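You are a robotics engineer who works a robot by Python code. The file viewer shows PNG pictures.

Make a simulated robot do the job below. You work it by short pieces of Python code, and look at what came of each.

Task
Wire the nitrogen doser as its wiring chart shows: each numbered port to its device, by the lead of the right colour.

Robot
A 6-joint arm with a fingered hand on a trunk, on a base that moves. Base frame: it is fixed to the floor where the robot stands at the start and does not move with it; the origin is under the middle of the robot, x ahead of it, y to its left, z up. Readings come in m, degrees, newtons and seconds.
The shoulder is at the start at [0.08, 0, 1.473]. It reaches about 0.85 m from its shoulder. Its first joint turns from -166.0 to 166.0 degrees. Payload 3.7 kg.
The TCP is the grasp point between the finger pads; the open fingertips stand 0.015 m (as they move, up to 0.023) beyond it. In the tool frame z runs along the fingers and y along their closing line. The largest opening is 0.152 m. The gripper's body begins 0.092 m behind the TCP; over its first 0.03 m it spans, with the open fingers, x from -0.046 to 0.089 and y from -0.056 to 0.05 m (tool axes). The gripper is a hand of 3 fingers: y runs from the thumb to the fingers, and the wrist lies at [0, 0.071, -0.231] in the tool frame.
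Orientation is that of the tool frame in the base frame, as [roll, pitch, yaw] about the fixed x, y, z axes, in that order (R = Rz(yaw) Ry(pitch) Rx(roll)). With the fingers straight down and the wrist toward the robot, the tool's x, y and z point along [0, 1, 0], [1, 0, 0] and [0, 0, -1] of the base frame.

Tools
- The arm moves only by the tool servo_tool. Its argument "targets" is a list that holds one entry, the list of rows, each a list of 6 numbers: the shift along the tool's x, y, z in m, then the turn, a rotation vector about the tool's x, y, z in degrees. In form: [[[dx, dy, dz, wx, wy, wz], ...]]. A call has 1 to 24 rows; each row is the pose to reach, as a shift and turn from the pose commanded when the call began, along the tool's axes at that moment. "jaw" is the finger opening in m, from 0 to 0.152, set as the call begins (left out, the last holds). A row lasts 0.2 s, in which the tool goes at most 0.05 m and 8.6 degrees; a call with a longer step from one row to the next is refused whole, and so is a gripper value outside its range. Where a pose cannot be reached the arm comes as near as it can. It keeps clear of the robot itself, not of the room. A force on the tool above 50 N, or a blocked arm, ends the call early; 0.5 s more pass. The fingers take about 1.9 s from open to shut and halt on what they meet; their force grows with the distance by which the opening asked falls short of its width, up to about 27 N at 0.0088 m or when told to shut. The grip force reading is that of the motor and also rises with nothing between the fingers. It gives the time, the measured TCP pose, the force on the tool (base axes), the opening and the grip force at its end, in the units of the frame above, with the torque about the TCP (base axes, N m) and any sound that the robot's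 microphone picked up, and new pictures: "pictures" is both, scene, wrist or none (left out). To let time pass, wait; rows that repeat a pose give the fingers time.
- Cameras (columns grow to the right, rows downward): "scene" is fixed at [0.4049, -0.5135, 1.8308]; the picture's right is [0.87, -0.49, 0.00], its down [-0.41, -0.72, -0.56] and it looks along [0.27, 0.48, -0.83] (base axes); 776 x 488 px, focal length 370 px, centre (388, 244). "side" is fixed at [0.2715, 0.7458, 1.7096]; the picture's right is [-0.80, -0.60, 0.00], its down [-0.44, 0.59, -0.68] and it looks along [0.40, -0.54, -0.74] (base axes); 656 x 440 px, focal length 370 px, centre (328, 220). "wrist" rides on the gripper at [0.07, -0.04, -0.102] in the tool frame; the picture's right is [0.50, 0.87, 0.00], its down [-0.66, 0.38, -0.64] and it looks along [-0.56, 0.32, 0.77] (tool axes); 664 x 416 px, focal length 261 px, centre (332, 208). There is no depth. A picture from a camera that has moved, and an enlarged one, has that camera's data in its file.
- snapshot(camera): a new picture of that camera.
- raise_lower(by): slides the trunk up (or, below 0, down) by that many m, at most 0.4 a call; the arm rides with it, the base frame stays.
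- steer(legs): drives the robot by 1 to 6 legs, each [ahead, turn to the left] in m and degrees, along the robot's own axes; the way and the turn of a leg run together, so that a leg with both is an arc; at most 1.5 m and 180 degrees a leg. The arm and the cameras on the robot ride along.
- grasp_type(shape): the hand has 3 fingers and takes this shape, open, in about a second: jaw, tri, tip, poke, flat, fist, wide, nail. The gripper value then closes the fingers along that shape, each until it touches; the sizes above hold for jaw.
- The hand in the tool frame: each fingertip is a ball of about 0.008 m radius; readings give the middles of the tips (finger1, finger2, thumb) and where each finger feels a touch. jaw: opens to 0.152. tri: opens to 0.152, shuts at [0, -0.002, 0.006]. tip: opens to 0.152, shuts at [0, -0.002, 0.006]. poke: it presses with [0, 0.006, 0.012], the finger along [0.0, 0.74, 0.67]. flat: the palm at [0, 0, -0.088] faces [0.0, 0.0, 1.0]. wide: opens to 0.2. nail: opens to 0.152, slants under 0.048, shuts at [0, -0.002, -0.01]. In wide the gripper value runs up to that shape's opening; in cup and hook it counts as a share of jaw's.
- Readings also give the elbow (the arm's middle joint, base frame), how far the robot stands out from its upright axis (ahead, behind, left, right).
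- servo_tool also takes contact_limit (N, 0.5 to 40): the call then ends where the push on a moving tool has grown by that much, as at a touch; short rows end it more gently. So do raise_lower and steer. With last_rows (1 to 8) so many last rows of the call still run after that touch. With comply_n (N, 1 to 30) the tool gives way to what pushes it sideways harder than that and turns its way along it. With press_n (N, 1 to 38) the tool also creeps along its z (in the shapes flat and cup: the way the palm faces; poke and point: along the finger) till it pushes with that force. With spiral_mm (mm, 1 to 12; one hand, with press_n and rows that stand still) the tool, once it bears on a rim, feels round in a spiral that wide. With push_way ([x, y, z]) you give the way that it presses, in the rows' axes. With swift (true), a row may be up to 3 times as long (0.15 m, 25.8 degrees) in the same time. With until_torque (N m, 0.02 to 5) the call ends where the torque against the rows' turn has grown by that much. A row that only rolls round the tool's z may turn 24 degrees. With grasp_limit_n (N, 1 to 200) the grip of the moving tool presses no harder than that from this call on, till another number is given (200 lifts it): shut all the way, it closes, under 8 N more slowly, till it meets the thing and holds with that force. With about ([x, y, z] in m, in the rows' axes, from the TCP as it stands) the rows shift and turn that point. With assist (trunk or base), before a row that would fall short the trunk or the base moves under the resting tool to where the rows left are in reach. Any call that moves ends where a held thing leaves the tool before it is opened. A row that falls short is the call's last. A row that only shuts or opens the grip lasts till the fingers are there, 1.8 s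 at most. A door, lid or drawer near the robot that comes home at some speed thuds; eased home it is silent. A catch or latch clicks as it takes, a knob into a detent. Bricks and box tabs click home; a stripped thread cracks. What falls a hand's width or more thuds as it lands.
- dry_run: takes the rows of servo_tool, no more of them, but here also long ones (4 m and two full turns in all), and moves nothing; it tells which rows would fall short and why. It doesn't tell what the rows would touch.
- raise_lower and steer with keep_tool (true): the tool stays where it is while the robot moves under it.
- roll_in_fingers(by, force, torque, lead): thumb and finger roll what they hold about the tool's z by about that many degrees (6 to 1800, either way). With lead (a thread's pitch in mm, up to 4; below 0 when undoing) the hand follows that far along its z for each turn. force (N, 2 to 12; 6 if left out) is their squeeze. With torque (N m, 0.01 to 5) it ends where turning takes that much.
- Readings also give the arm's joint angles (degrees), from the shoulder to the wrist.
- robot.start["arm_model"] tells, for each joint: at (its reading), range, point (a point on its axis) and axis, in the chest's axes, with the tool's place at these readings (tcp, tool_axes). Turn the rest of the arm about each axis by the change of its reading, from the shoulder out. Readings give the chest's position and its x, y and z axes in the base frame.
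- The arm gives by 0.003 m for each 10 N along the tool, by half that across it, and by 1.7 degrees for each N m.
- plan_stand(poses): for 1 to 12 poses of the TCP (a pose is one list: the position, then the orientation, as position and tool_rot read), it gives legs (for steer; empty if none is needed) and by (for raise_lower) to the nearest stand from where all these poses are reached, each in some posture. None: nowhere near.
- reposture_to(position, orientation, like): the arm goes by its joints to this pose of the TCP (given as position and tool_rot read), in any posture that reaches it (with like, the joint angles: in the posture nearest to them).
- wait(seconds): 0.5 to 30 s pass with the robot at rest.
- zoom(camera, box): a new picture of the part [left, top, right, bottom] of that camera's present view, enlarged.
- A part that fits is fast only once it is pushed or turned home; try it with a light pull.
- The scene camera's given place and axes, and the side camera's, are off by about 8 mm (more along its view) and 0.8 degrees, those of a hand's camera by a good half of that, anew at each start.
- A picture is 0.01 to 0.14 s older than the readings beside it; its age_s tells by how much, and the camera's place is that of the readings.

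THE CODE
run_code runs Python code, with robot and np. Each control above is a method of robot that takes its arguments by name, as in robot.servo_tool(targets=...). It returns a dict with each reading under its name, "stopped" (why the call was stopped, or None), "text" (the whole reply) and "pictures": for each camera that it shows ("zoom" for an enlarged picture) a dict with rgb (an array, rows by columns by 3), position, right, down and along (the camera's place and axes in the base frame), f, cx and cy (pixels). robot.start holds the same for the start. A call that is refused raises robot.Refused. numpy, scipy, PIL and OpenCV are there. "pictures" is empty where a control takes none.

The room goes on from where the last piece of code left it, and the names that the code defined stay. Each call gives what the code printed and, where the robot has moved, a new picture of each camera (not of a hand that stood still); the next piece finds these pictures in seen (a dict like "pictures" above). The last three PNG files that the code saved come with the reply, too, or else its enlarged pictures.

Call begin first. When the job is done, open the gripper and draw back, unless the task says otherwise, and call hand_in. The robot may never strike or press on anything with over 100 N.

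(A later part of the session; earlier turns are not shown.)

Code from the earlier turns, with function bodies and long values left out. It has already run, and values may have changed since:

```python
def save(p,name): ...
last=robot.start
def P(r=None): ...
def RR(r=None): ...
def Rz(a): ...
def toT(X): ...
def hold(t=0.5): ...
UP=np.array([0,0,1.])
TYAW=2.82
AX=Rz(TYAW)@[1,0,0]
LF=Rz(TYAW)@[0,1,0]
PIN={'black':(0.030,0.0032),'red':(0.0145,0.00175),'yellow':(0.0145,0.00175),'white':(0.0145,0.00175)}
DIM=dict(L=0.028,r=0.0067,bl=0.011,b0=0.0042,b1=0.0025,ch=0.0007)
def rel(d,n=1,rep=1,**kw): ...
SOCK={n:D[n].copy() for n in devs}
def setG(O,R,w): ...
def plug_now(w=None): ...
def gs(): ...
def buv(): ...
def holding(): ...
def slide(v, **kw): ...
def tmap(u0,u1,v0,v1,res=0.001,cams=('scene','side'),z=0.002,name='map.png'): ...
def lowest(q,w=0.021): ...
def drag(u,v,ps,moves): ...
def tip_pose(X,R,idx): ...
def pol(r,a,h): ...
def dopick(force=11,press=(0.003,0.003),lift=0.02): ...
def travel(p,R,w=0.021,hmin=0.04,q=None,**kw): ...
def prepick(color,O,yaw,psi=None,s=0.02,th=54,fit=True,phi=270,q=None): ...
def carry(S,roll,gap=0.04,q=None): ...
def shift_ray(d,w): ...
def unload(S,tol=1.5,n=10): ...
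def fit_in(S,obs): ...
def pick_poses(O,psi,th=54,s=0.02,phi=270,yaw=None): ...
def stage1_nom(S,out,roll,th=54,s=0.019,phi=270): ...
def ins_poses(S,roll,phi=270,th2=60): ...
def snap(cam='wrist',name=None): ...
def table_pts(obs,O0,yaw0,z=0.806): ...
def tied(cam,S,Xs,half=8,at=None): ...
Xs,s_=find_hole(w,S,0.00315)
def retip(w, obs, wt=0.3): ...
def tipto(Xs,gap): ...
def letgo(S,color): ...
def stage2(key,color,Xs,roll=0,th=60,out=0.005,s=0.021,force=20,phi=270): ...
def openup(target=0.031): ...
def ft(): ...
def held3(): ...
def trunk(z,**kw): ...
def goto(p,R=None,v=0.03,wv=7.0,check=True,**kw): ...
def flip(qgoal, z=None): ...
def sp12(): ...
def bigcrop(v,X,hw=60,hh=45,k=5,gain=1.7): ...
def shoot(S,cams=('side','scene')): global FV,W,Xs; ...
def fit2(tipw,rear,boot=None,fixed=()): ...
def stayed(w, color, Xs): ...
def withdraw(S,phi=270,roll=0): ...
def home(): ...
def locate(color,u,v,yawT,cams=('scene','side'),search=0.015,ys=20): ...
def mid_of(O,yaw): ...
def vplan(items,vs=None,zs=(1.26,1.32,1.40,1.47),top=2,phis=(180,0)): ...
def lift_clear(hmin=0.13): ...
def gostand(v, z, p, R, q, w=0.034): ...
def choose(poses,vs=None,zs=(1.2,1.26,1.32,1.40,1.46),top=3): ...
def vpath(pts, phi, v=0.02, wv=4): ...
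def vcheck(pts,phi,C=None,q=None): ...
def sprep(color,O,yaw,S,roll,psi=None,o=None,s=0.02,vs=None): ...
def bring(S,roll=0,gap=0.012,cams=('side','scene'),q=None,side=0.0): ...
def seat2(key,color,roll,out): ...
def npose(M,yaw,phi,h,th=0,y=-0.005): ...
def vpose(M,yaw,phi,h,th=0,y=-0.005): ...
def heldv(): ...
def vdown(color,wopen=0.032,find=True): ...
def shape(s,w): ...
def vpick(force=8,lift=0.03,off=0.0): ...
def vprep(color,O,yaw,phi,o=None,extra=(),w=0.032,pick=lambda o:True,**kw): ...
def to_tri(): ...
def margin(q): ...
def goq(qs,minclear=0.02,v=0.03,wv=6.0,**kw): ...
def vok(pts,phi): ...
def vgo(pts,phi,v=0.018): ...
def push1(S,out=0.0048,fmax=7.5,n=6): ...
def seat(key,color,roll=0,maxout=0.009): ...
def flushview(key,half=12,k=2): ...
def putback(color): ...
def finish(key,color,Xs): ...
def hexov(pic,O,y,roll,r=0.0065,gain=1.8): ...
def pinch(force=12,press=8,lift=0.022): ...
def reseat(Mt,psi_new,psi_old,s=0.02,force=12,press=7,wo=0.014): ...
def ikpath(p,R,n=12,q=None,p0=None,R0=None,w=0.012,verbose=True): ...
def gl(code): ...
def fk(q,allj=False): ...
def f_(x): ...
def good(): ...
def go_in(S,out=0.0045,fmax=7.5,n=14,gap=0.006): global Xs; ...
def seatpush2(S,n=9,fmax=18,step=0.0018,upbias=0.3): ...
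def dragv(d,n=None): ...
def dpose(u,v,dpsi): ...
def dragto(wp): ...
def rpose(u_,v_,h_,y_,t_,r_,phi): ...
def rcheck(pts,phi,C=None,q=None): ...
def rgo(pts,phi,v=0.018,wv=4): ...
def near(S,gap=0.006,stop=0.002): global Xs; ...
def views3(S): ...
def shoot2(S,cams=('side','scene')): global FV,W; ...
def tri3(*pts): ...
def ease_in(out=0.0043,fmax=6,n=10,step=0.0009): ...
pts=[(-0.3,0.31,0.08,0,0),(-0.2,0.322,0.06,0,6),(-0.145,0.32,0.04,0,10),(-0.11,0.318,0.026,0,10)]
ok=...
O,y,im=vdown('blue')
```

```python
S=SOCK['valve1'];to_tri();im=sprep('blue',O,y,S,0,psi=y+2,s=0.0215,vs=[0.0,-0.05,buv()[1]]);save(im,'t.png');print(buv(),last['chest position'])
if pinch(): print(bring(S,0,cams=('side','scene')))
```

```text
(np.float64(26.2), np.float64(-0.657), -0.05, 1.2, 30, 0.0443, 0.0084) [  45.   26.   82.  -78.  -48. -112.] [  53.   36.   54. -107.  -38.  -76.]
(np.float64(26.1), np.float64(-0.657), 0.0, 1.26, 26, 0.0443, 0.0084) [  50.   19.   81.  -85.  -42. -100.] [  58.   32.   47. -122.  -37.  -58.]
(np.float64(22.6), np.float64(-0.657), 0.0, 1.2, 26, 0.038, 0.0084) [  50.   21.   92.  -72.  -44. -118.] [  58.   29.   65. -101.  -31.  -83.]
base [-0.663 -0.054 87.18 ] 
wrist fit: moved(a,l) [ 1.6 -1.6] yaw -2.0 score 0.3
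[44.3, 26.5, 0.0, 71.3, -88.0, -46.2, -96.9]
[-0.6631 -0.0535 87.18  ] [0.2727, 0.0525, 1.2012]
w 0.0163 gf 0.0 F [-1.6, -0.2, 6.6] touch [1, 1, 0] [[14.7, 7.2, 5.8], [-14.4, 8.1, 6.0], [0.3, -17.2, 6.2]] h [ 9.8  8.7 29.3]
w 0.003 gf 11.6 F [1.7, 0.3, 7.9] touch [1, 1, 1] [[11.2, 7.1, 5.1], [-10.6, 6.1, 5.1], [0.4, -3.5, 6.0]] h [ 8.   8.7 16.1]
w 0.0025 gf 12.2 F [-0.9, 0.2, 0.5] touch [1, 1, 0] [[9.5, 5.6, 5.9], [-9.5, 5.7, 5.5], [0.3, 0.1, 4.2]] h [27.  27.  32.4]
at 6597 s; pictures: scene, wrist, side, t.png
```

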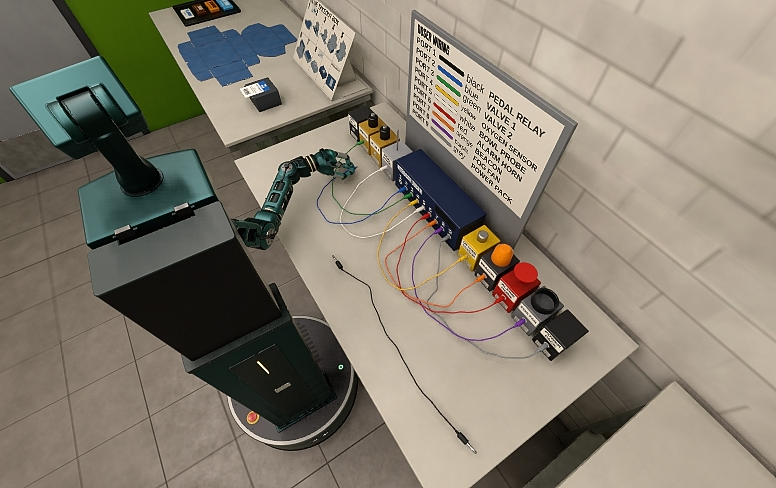

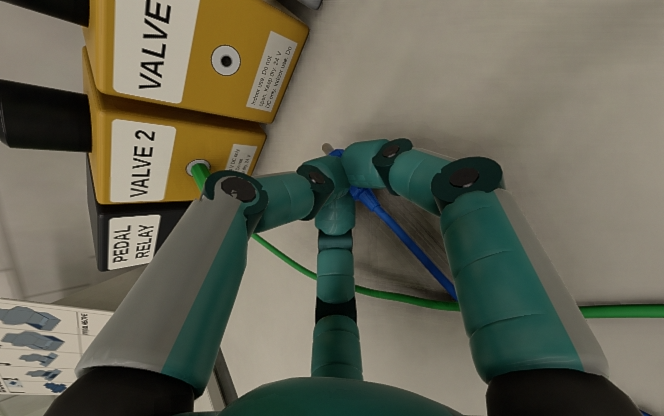

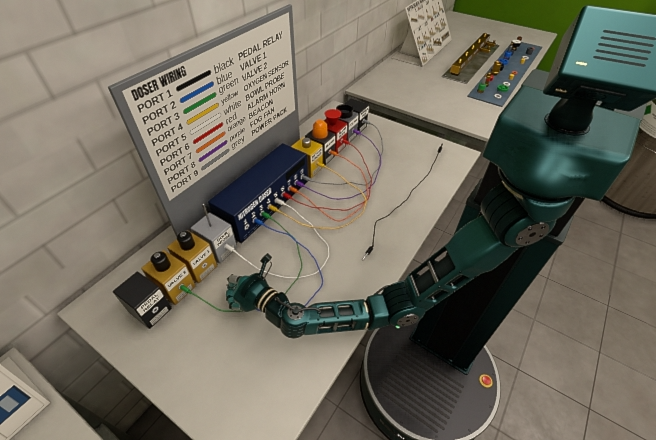

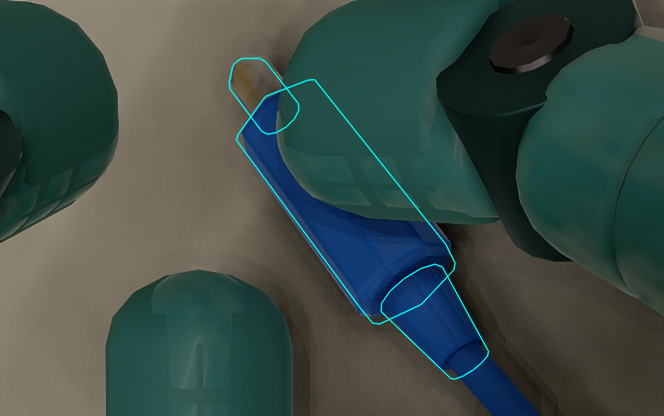

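```python
O,y,im=putback('blue')
im=prepick('blue',O,y,psi=y+4,s=0.021,q=np.array(last['joint angles']));save(im,'t.png')
if pinch(): print(bring(S,0,cams=('side','scene')))
```

```text
[-0.088   0.3221  0.006 ] -0.9 0.34
wrist fit: moved(a,l) [ 1.1 -0.3] yaw -1.2 score 0.34
w 0.016 gf 0.1 F [1.3, -1.0, 6.4] touch [1, 1, 0] [[15.2, 8.8, 6.7], [-14.8, 8.2, 7.6], [0.1, -17.1, 6.2]] h [ 8.6  8.6 29.9]
w 0.006 gf 12.8 F [0.2, -0.5, 7.2] touch [1, 1, 1] [[11.2, 6.7, 6.3], [-10.8, 6.9, 6.3], [0.4, -4.8, 3.7]] h [ 8.9  8.7 19.7]
w 0.0048 gf 12.2 F [-0.4, -0.3, -0.9] touch [1, 1, 0] [[10.4, 5.8, 6.4], [-10.1, 5.5, 5.8], [-0.2, -2.2, 3.0]] h [25.6 26.2 34.1]
grip w 0.0048 gf 12.2 sep 20.5 touch [1, 1, 0] F [-0.2, -0.1, 0.3] 
grip w 0.0048 gf 12.1 sep 20.5 touch [1, 1, 0] F [0.1, -0.3, 0.2] 
wrist hole 0.96 [-0.  -0.5 -0.4]
side hole score 0.98 [-0.  -0.5  0.8]
scene hole score 0.97 [-0.  -1.4  0.6]
nominal tip px [[278.0, 117.0], [449.0, 322.0], [184.0, 263.0]]
True
at 6617 s; pictures: scene, wrist, side, v0.png, v1.png, v2.png
```

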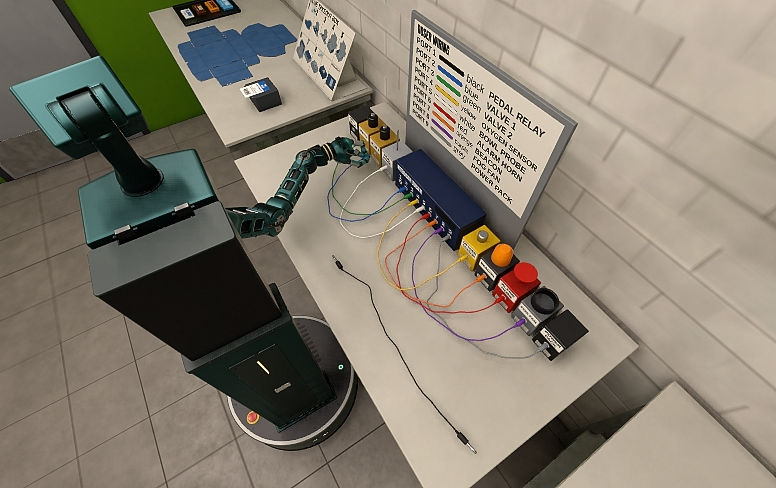

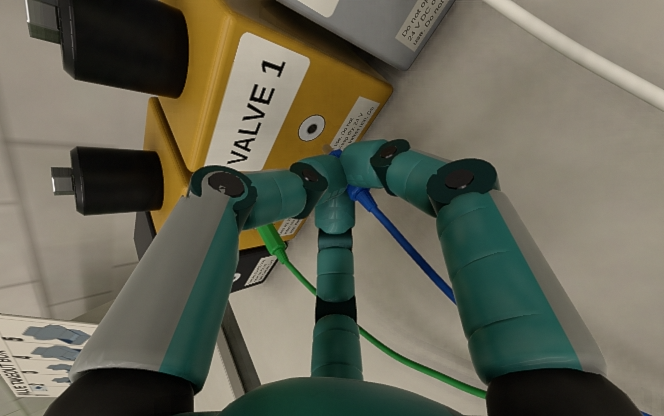

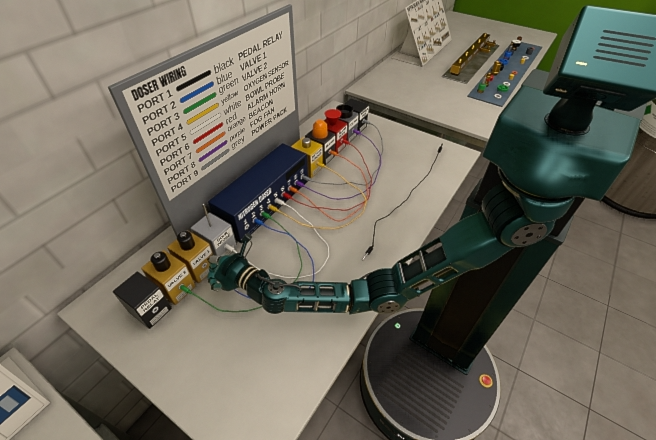

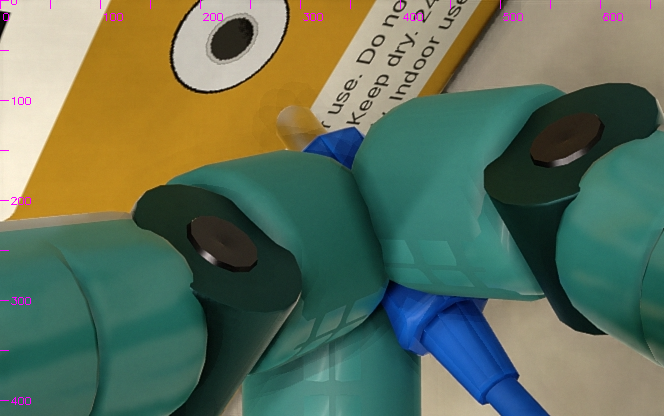

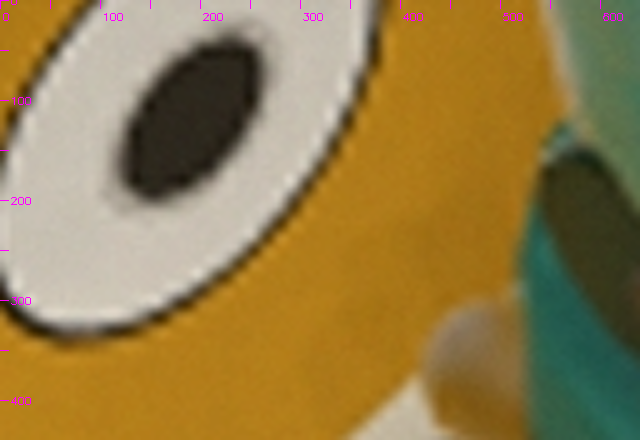

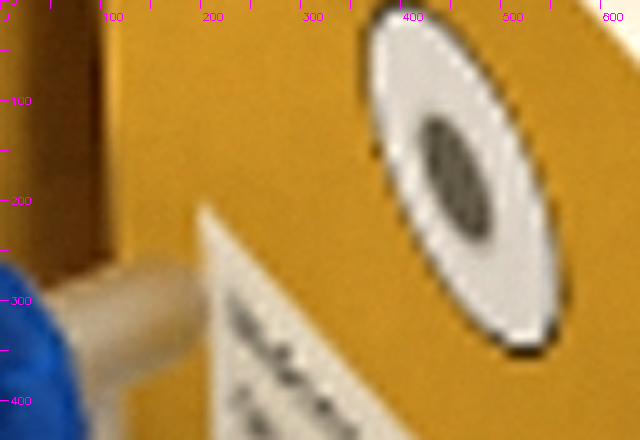

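```python
ov=fit2((290,116),(443,316),(499,389),fixed=[(0,466,350),(1,187,297)])
near(S,stop=0.0038);shoot2(S)
```

```text
res [ 0.  -0.1  0.5  0.7 -0.2 -0.2 -0.6  0.2  0.9  0.2  0.4 -1.1  0.3] yaw,pitch [ 4.5 -4.3] lat,up,skew,s [  1.2   4.6   1.  -20.9]
grip w 0.0048 gf 12.2 sep 20.5 touch [1, 1, 0] F [-0.2, 0.0, 0.3] 
aim: hole score 0.96 seen-nominal [ 0.  -1.3  0.6] gap 5.1 err(l,up) [-1.17  0.98] axis [2.7 0.1]
aim: hole score 0.95 seen-nominal [ 0.  -0.6  0. ] gap 6.0 err(l,up) [-0.   -0.28] axis [2.7 0.1]
grip w 0.0048 gf 12.6 sep 20.5 touch [1, 1, 0] F [0.3, 0.1, 0.0] 
tip-hole (a,l,u) [-4.23 -0.99  0.28]
side hole score 0.97 [ 0.2 -1.1  1. ]
scene hole score 0.97 [ 0.2 -2.1  0.7]
side hole score 0.97 [ 0.2 -1.1  1. ]
scene hole score 0.97 [ 0.2 -2.1  0.7]
hole px [[276.0, 107.0], [258.0, 179.0], [370.0, 197.0]]
at 6622 s; pictures: scene, wrist, side, v0.png, v1.png, v2.png
```

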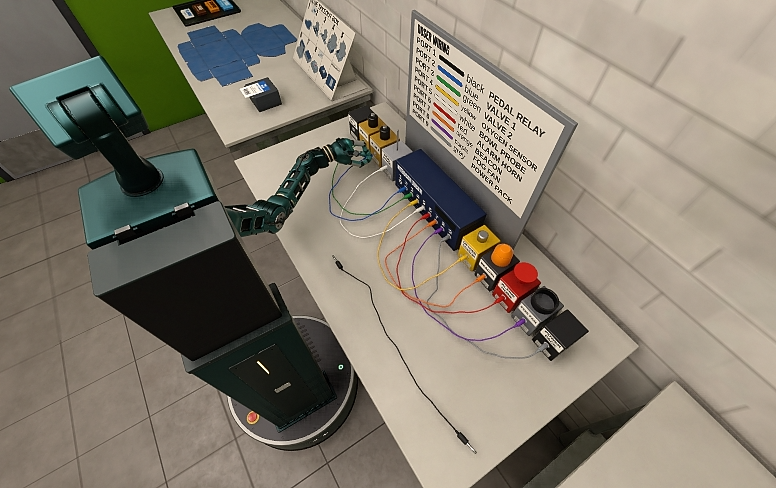

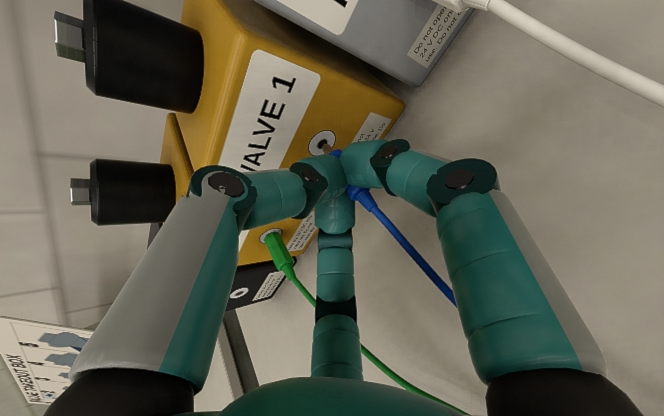

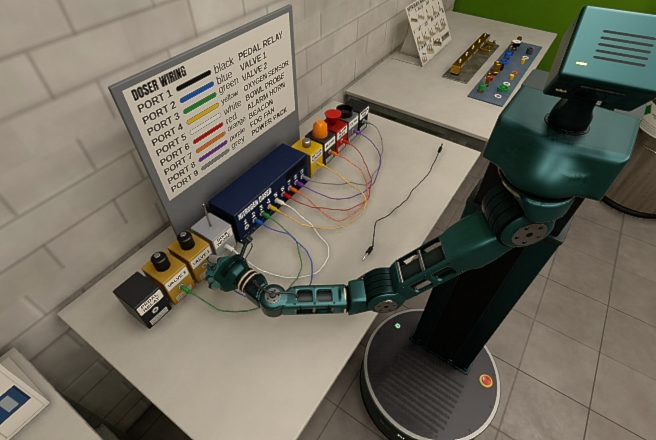

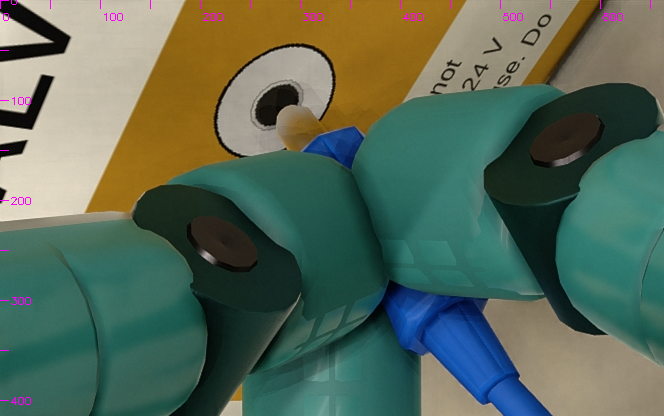

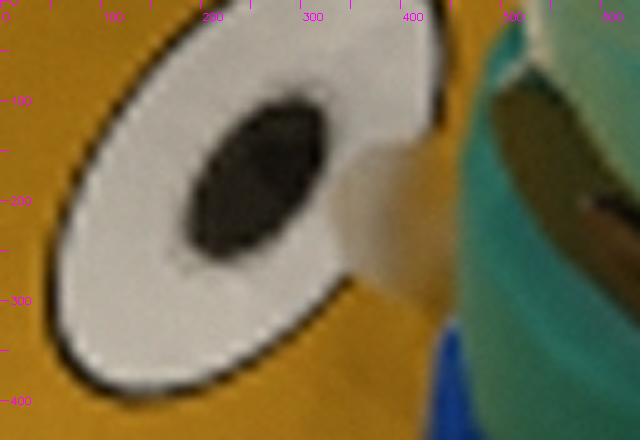

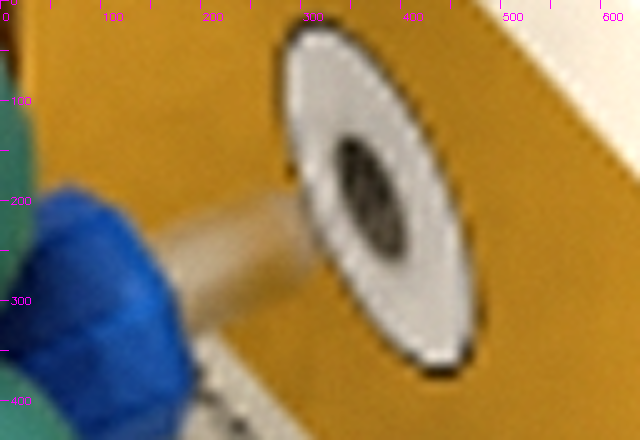

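```python
d=tri3((289,120),(372,200),(297,232))
O_,R_=plug_now();setG(Xs+Rz(TYAW)@d/1000-R_[:,0]*0.0095,R_,dict(p=P(),R=RR()))
if np.hypot(d[1],d[2])<1.3:
    rel(-(LF*d[1]+UP*d[2])/1000*0.9+AX*(-d[0]/1000-0.001),n=3,rep=2,contact_limit=3)
    ease_in(out=0.0045,fmax=6.5,n=11);save(views3(S),'t.png')
```

```text
tip-hole (a,l,u) [-4.84 -1.19  1.25] res [ 0.2   0.04 -0.04 -0.07  0.01 -0.14]
at 6622 s; pictures: none, as the robot has not moved
```

```python
rel(-(LF*d[1]+UP*d[2])/1000*0.9+AX*0.0015,n=2,rep=3,contact_limit=3);hold();gs();shoot2(S)
```

```text
grip w 0.0048 gf 11.7 sep 20.5 touch [1, 1, 0] F [0.4, 0.0, -0.2] 
side hole score 0.97 [ 0.2 -1.1  1. ]
scene hole score 0.97 [ 0.2 -2.   0.7]
hole px [[278.0, 97.0], [258.0, 179.0], [371.0, 199.0]]
at 6624 s; pictures: scene, wrist, side, v0.png, v1.png, v2.png
```

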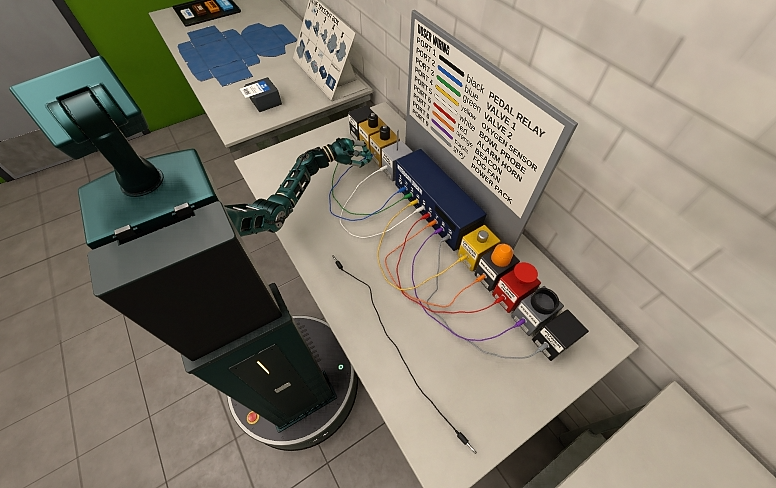

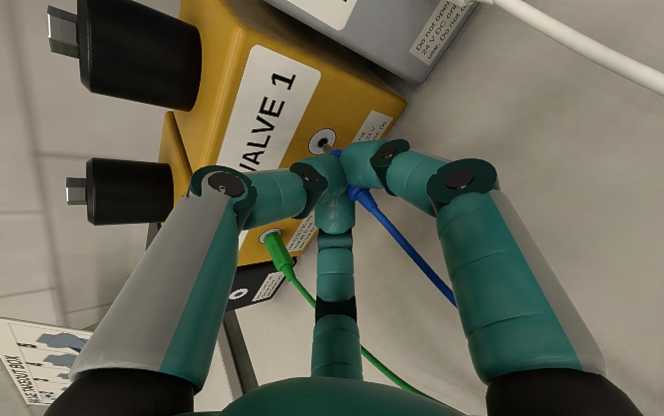

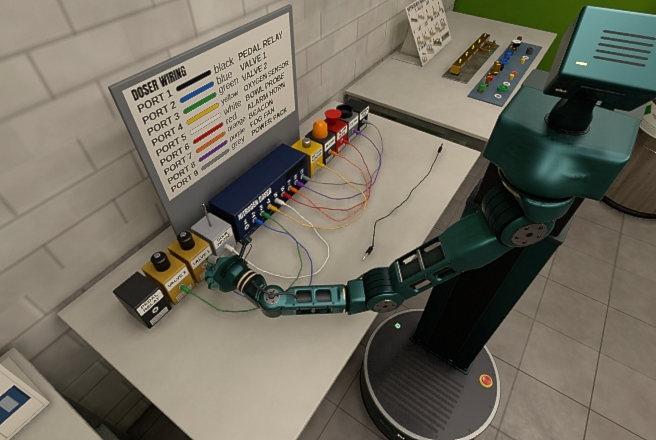

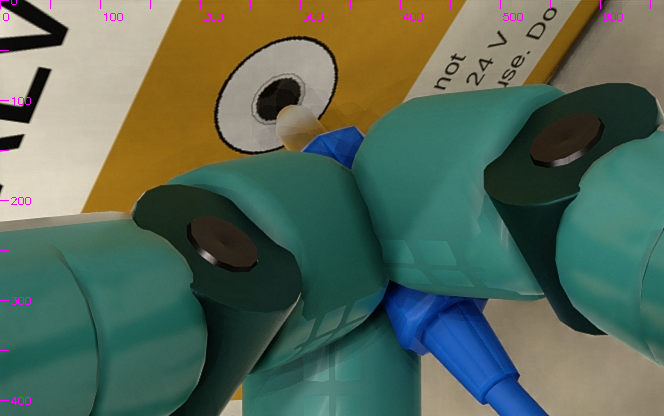

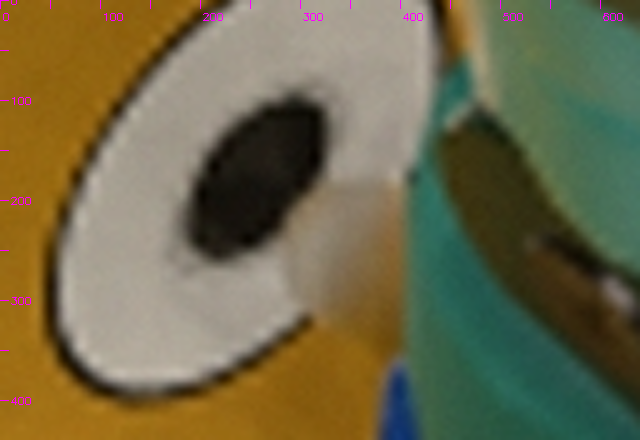

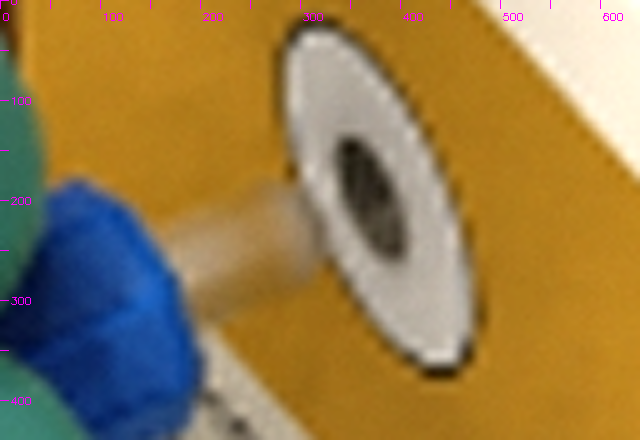

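```python
d=tri3((290,116),(324,238),(304,224))
O_,R_=plug_now();setG(Xs+Rz(TYAW)@d/1000-R_[:,0]*0.0095,R_,dict(p=P(),R=RR()))
if np.hypot(d[1],d[2])<1.0:
    rel(-(LF*d[1]+UP*d[2])/1000*0.8+AX*(-d[0]/1000-0.001),n=3,rep=2,contact_limit=3)
    ease_in(out=0.0045,fmax=6.5,n=11);save(views3(S),'t.png')
```

```text
tip-hole (a,l,u) [-3.59  0.37 -0.19] res [ 0.03  0.09 -0.04 -0.09  0.02  0.03]
front-to-face 9.0 [-0.5  0.3 -0.8] 0.0048 20.5 [1, 1, 0] [] 
front-to-face 7.6 [-1.1  1.  -0.5] 0.0048 20.5 [1, 1, 0] [] 
front-to-face 7.6 [-1.4 -0.2 -1.1] 0.0048 20.5 [1, 1, 0] [] 
front-to-face 5.9 [-3.4  0.1 -1. ] 0.0048 20.5 [1, 1, 0] [] 
front-to-face 6.1 [-3.7 -0.3  0.4] 0.0049 20.5 [1, 1, 0] [] 
front-to-face 5.8 [-5.2 -0.   0.7] 0.0049 20.5 [1, 1, 0] [] 
front-to-face 5.7 [-5.9  0.2  0.4] 0.0049 20.5 [1, 1, 0] [] 
front-to-face 5.7 [-6.1  0.4  0.8] 0.0049 20.5 [1, 1, 0] [] 
front-to-face 5.1 [-7.  -0.4  0.7] 0.0049 20.5 [1, 1, 0] [] 
tip-hole (a,l,u) [ 4.35 -0.21  0.8 ]
side hole score 0.48 [ 0.2  1.7 -0.2]
scene hole score 0.73 [ 0.2 -1.6  0.4]
at 6634 s; pictures: scene, wrist, side, t.png
```

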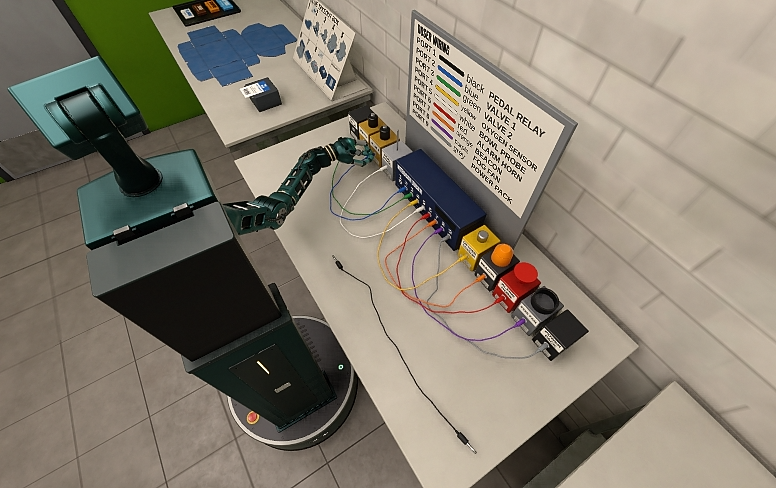

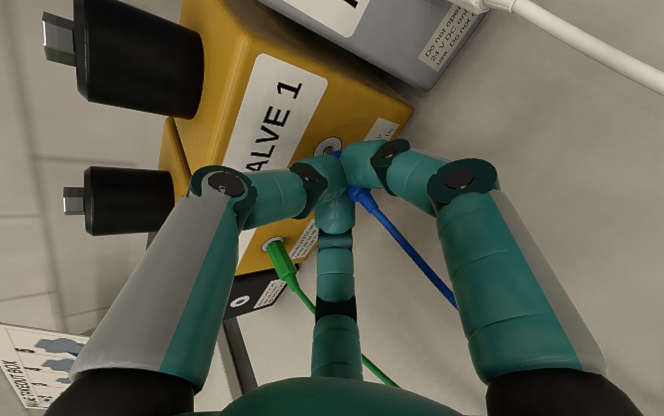

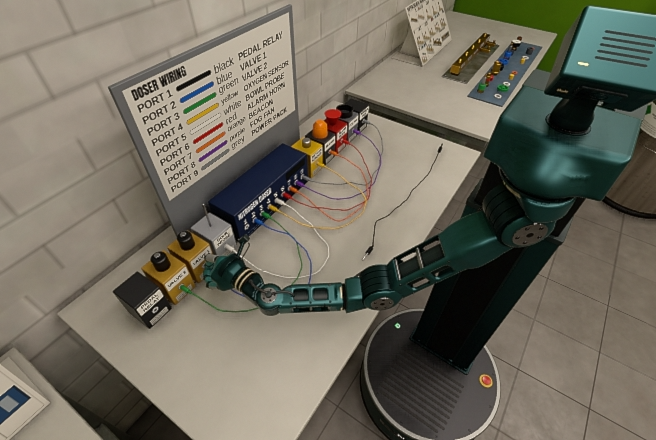

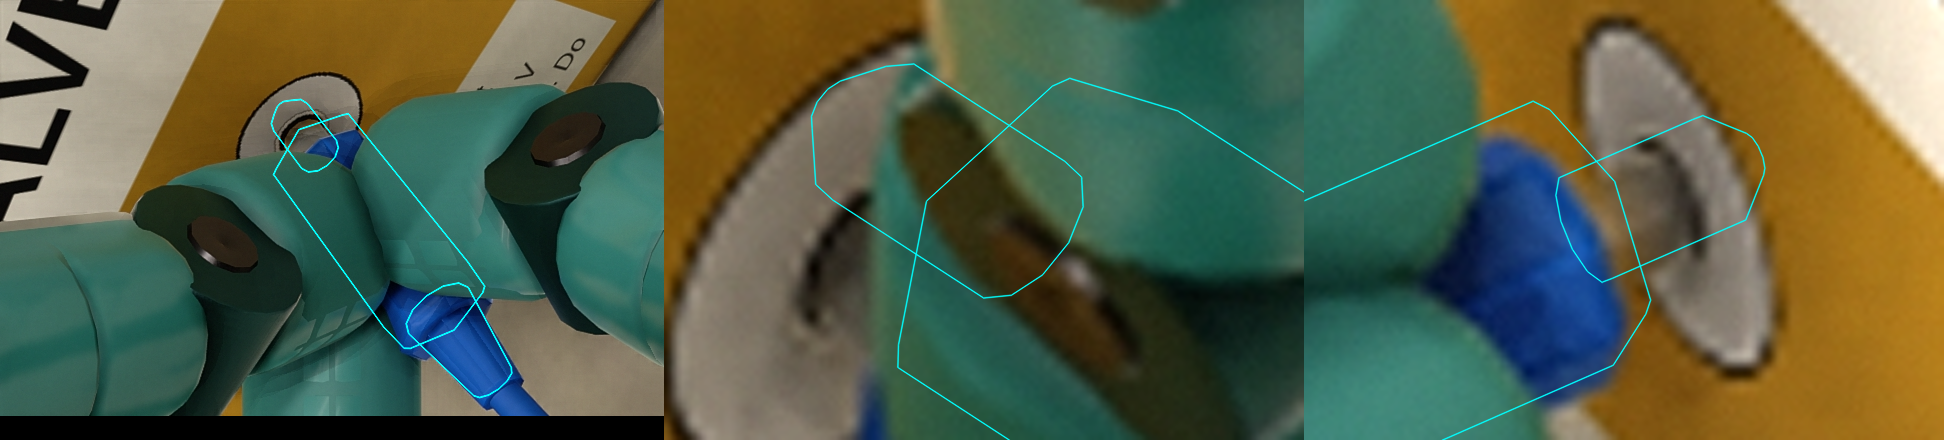

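```python
ease_in(out=0.003,fmax=8.0,n=2)
ok=seat('valve1','blue',0,maxout=0.009);print(ok)
```

```text
front-to-face 3.5 [-8.5  1.2 -0.7] 0.0049 20.5 [1, 1, 0] [] 
grip w 0.0049 gf 11.5 sep 20.5 touch [1, 1, 0] F [-0.6, -0.4, 0.7] 
grip w 0.0145 gf 0.1 sep 27.8 touch None F [-0.9, 0.4, -0.1] 
grip w 0.0145 gf 0.0 sep 28.4 touch None F [-0.4, -0.9, -0.1] 
grip w 0.0197 gf 0.1 sep 31.9 touch None F [-0.3, -0.1, -0.1] 
out 6.5 score 0.21
clear (0.0093, 'devL', 12) (28.6, 33.0, 7.2)
grip w 0.0197 gf 0.0 sep 31.9 touch None F [0.3, -0.3, -0.8] 
grip w 0.0096 gf 8.1 sep 21.5 touch [1, 1, 1] F [1.4, 0.0, 1.2] 
grip w 0.0096 gf 20.0 sep 22.8 touch [1, 1, 1] F [2.8, 0.0, 2.9] 
[[-28.8, -10.6, -4.4], [-29.7, 12.1, -3.0], [-22.3, 1.3, 11.2]]
[-26.6   0.8   1.8] F [-2.4  0.5  0.9] w 0.0096 19.5 [1, 1, 1] [] 
[-26.    1.3   0.7] F [-5.1 -0.7  0.9] w 0.0097 19.7 [1, 1, 1] [] 
[-26.5   1.8   1.2] F [-6.5  0.5  2.4] w 0.0102 19.7 [1, 1, 1] [] 
[-25.9   1.2   2.6] F [-8.9 -0.2  2.7] w 0.0107 19.9 [1, 1, 1] [] 
[-25.1   1.7   3.6] F [-10.6  -0.7   1.1] w 0.0098 20.2 [1, 1, 1] [] 
[-21.1   1.9   1.4] F [-9.3 -0.2  1.3] w 0.0097 19.7 [1, 1, 1] ['heard: snap'] 
press [-20.6   1.8   3.2] [-10.9  -0.7   1.5] []
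pull [-21.6   1.2   3.8] [3.7 0.2 0.4]
grip w 0.0213 gf 0.0 sep 32.4 touch None F [-0.6, 0.3, 0.3] 
True
at 6661 s; pictures: scene, wrist, side, t.png
```

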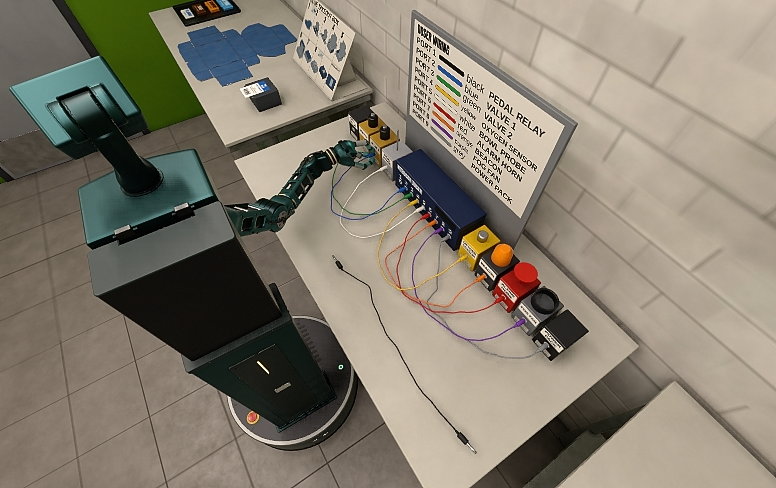

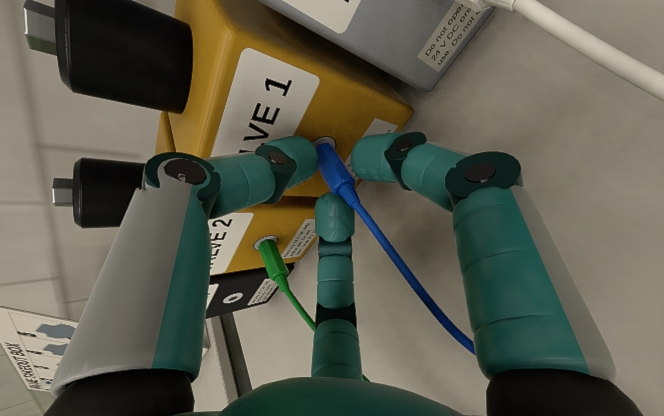

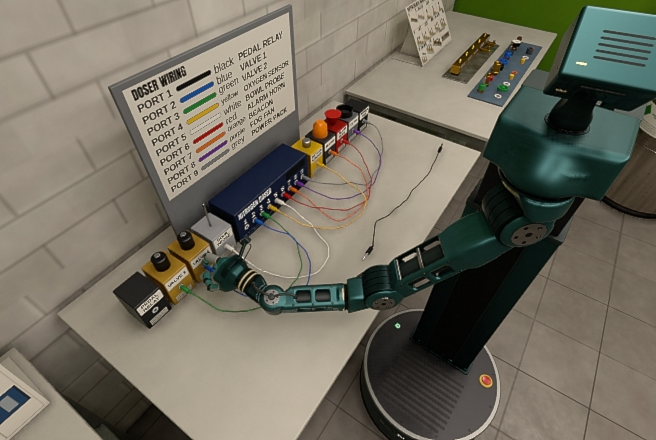

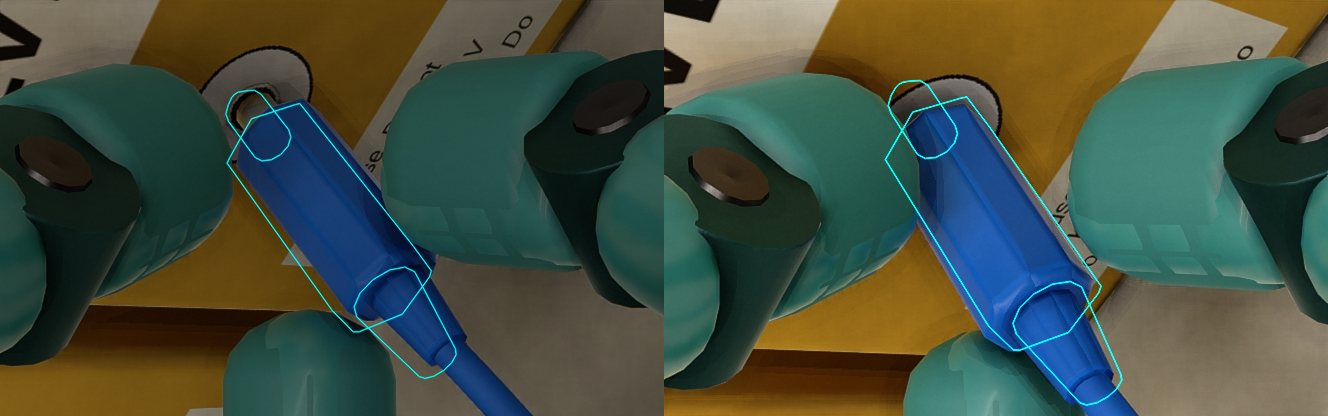

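```python
withdraw(Xs,270,0); rel(UP*0.06-AX*0.05,n=4); home(); save(flushview('valve1'),'t.png'); tmap(-0.47,0.02,-0.75,0.65,res=0.001); print(PIN['black'])
```

```text
grip w 0.0211 gf 0.1 sep 33.0 touch None F [0.5, 0.7, 0.4] 
F [0.3, 0.9, -0.2] None
(0.03, 0.0032)
at 6675 s; pictures: scene, wrist, side, t.png, map.png
```

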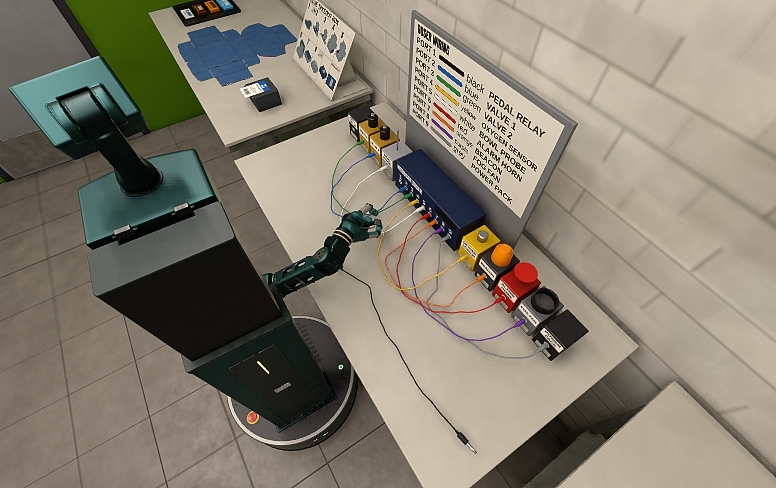

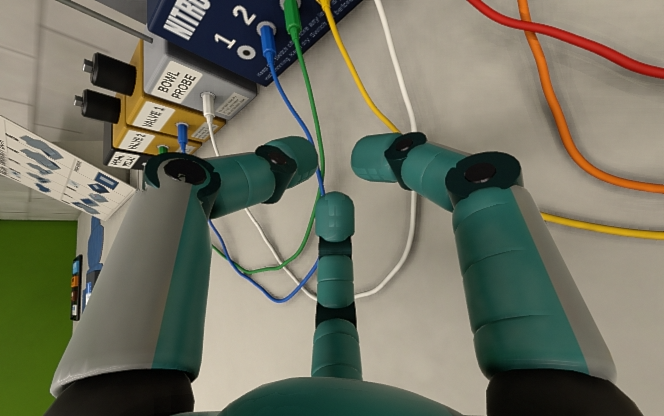

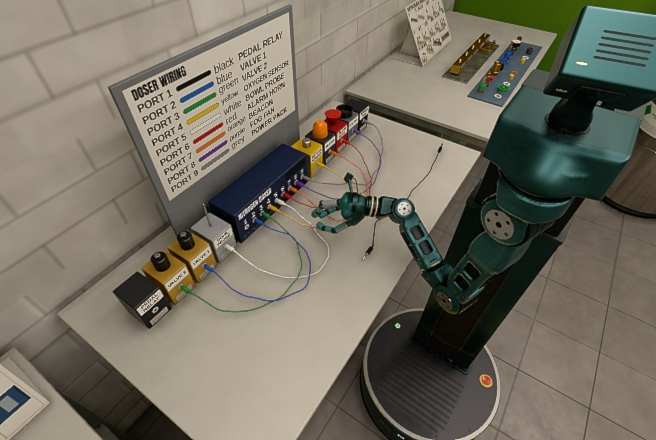

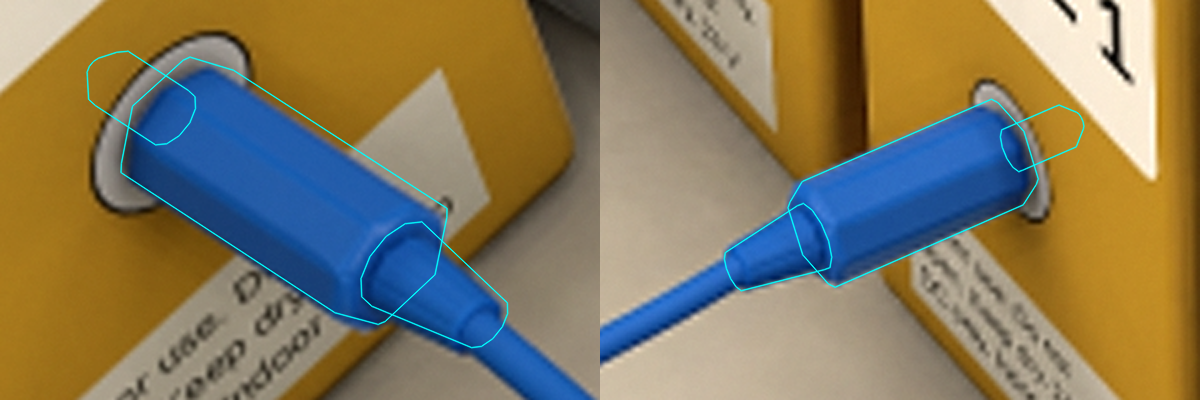

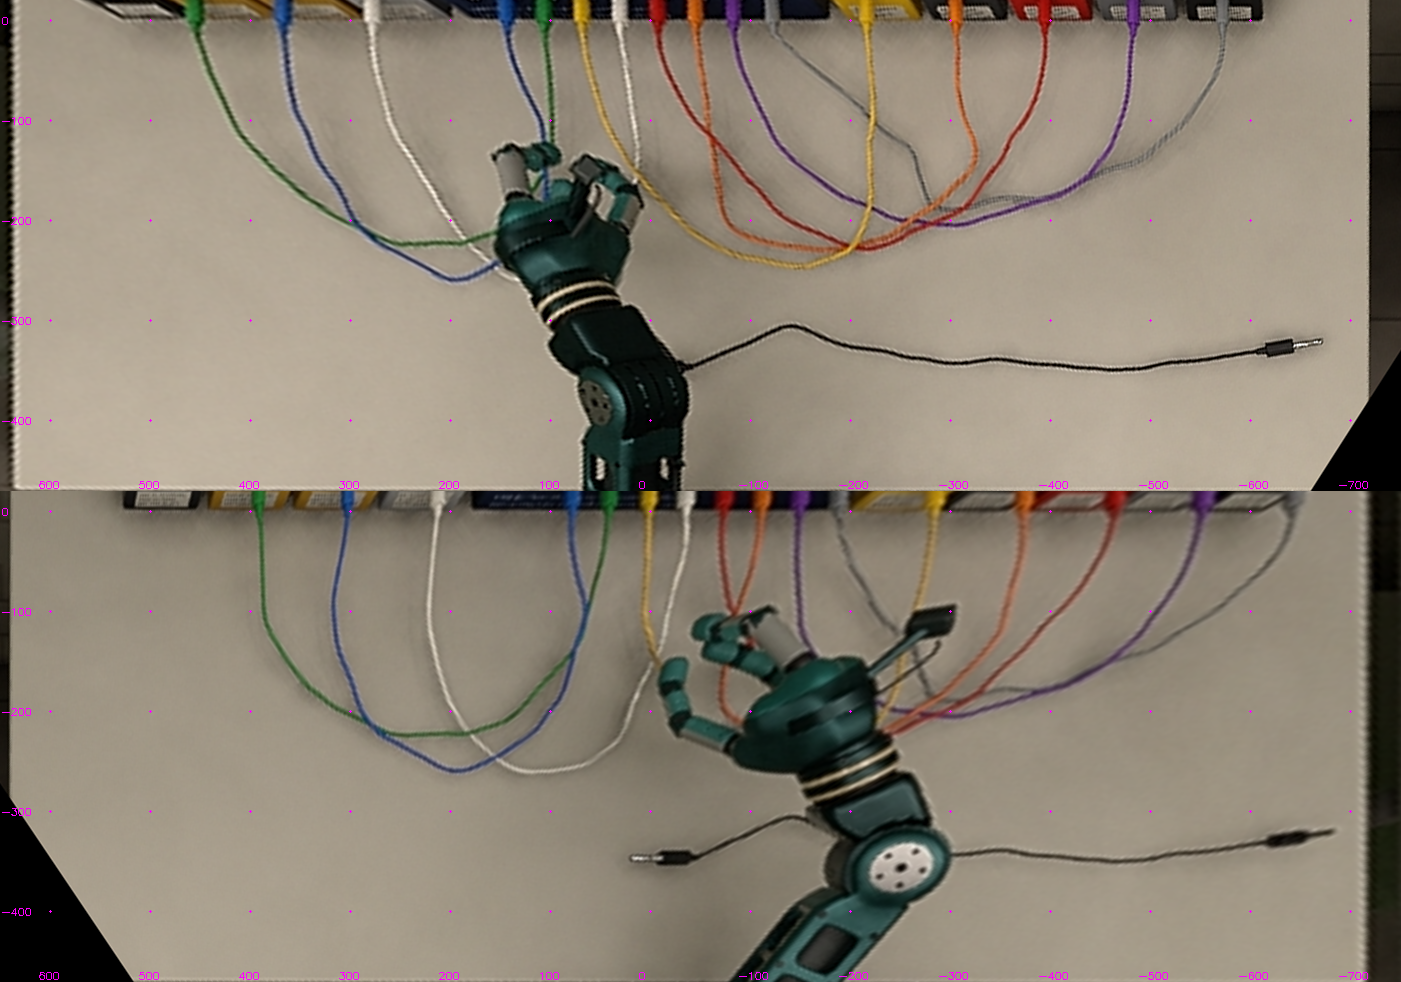

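```python
print(DIM)
O,y,im0=locate('black',-0.346,-0.010,90,cams=('side',))
im=vprep('black',O,y,180,w=0.034,pick=lambda o:o[7][0][6]<0,vs=[-0.3,-0.35,-0.25],zs=(1.36,1.4,1.44));save(im,'t.png');print(buv(),last['joint angles'])
```

```text
{'L': 0.028, 'r': 0.0067, 'bl': 0.011, 'b0': 0.0042, 'b1': 0.0025, 'ch': 0.0007}
side [0.585  0.1153 0.806 ] 95.5 0.26
black [-0.3492 -0.0061  0.006 ] 95.5
(np.float64(29.3), np.float64(-0.663), -0.3, 1.44, 33, 0.1755) [  47.    1.    0.   97.  -25.  -66. -139.]
base [-0.664 -0.297 89.78 ] 
wrist fit [0.6 0.1] 95.1 0.26
[-0.664 -0.297 89.78 ] [50.9, 2.0, 0.0, 86.4, -26.9, -57.2, -135.2]
at 6701 s; pictures: scene, wrist, side, t.png
```

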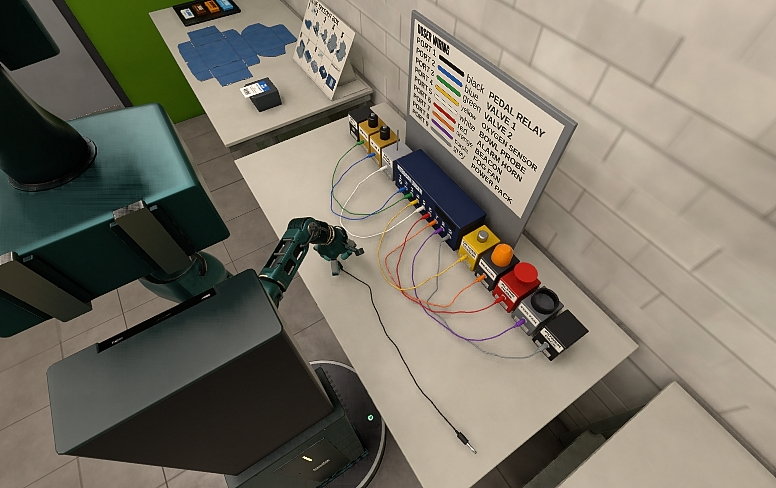

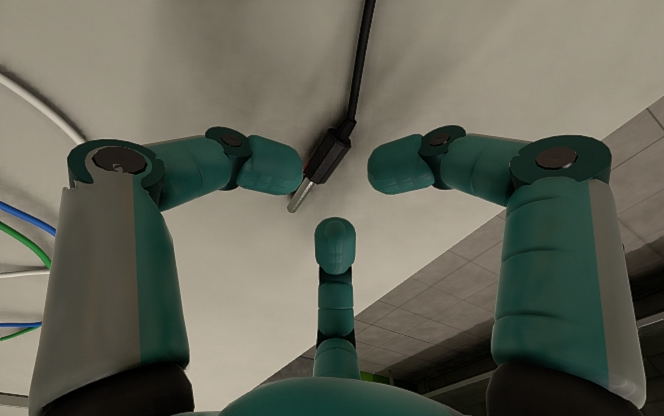

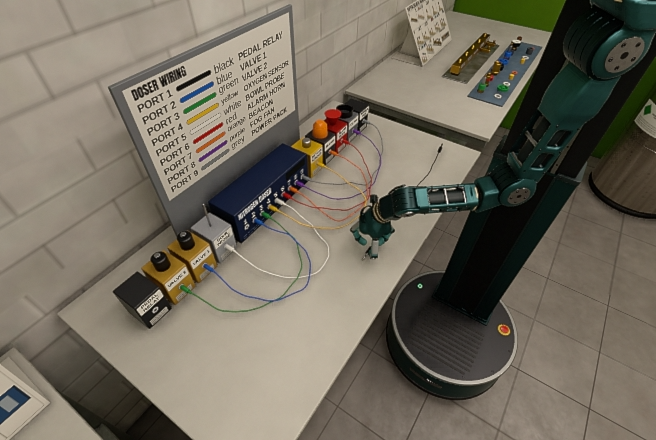

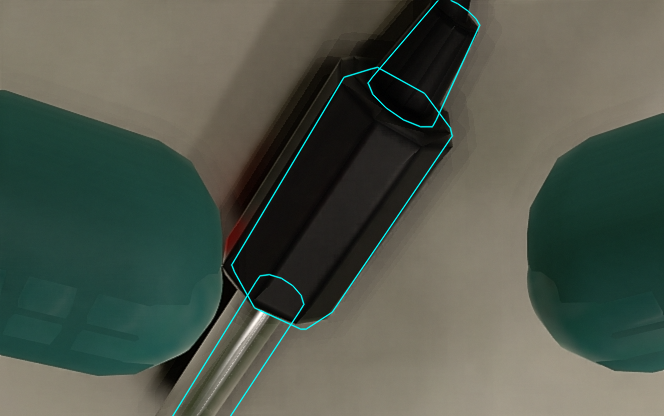

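```python
ok=vpick(force=9)
if ok: ok=vgo([(-0.35,0.02,0.06,90,0)],180,v=0.012)
if ok: slide(-0.03);ft();ok=heldv()
if ok: slide(0.22);ft();ok=heldv()
print(ok,toT(P()))
```

```text
w 0.0183 gf 9.4 F [0.2, -0.6, 2.3] touch [1, 1, 1] [[10.8, 7.2, -12.0], [-12.8, 8.0, -10.9], [-0.1, -18.6, -10.5]] h [8.9 7.7 7.5]
w 0.0179 gf 9.4 F [-0.2, 0.0, -0.2] touch [1, 1, 1] [[11.4, 6.3, -11.5], [-12.8, 8.0, -10.9], [-0.1, -18.6, -10.5]] h [38.  37.3 37.1]
(-0.35, 0.02, 0.06) F [0.3, 0.2, -0.1] gf 9.1 [45, 6, 0, 86, -30, -65, -129]
base [-0.662 -0.035 89.98 ] 
w 0.0175 gf 8.5 F [0.1, -0.5, 0.2] touch [1, 1, 1] [[11.4, 6.3, -11.5], [-12.8, 8.0, -10.9], [-0.1, -18.6, -10.5]] h [61.7 61.1 60.7]
base [-0.664  0.218 89.98 ] 
w 0.0174 gf 8.9 F [-0.3, -0.1, 0.2] touch [1, 1, 1] [[11.4, 6.3, -11.5], [-12.8, 8.0, -10.9], [-0.1, -18.6, -10.5]] h [62.7 62.1 61.7]
True [-0.3535  0.5324  0.0512]
at 6714 s; pictures: scene, wrist, side
```

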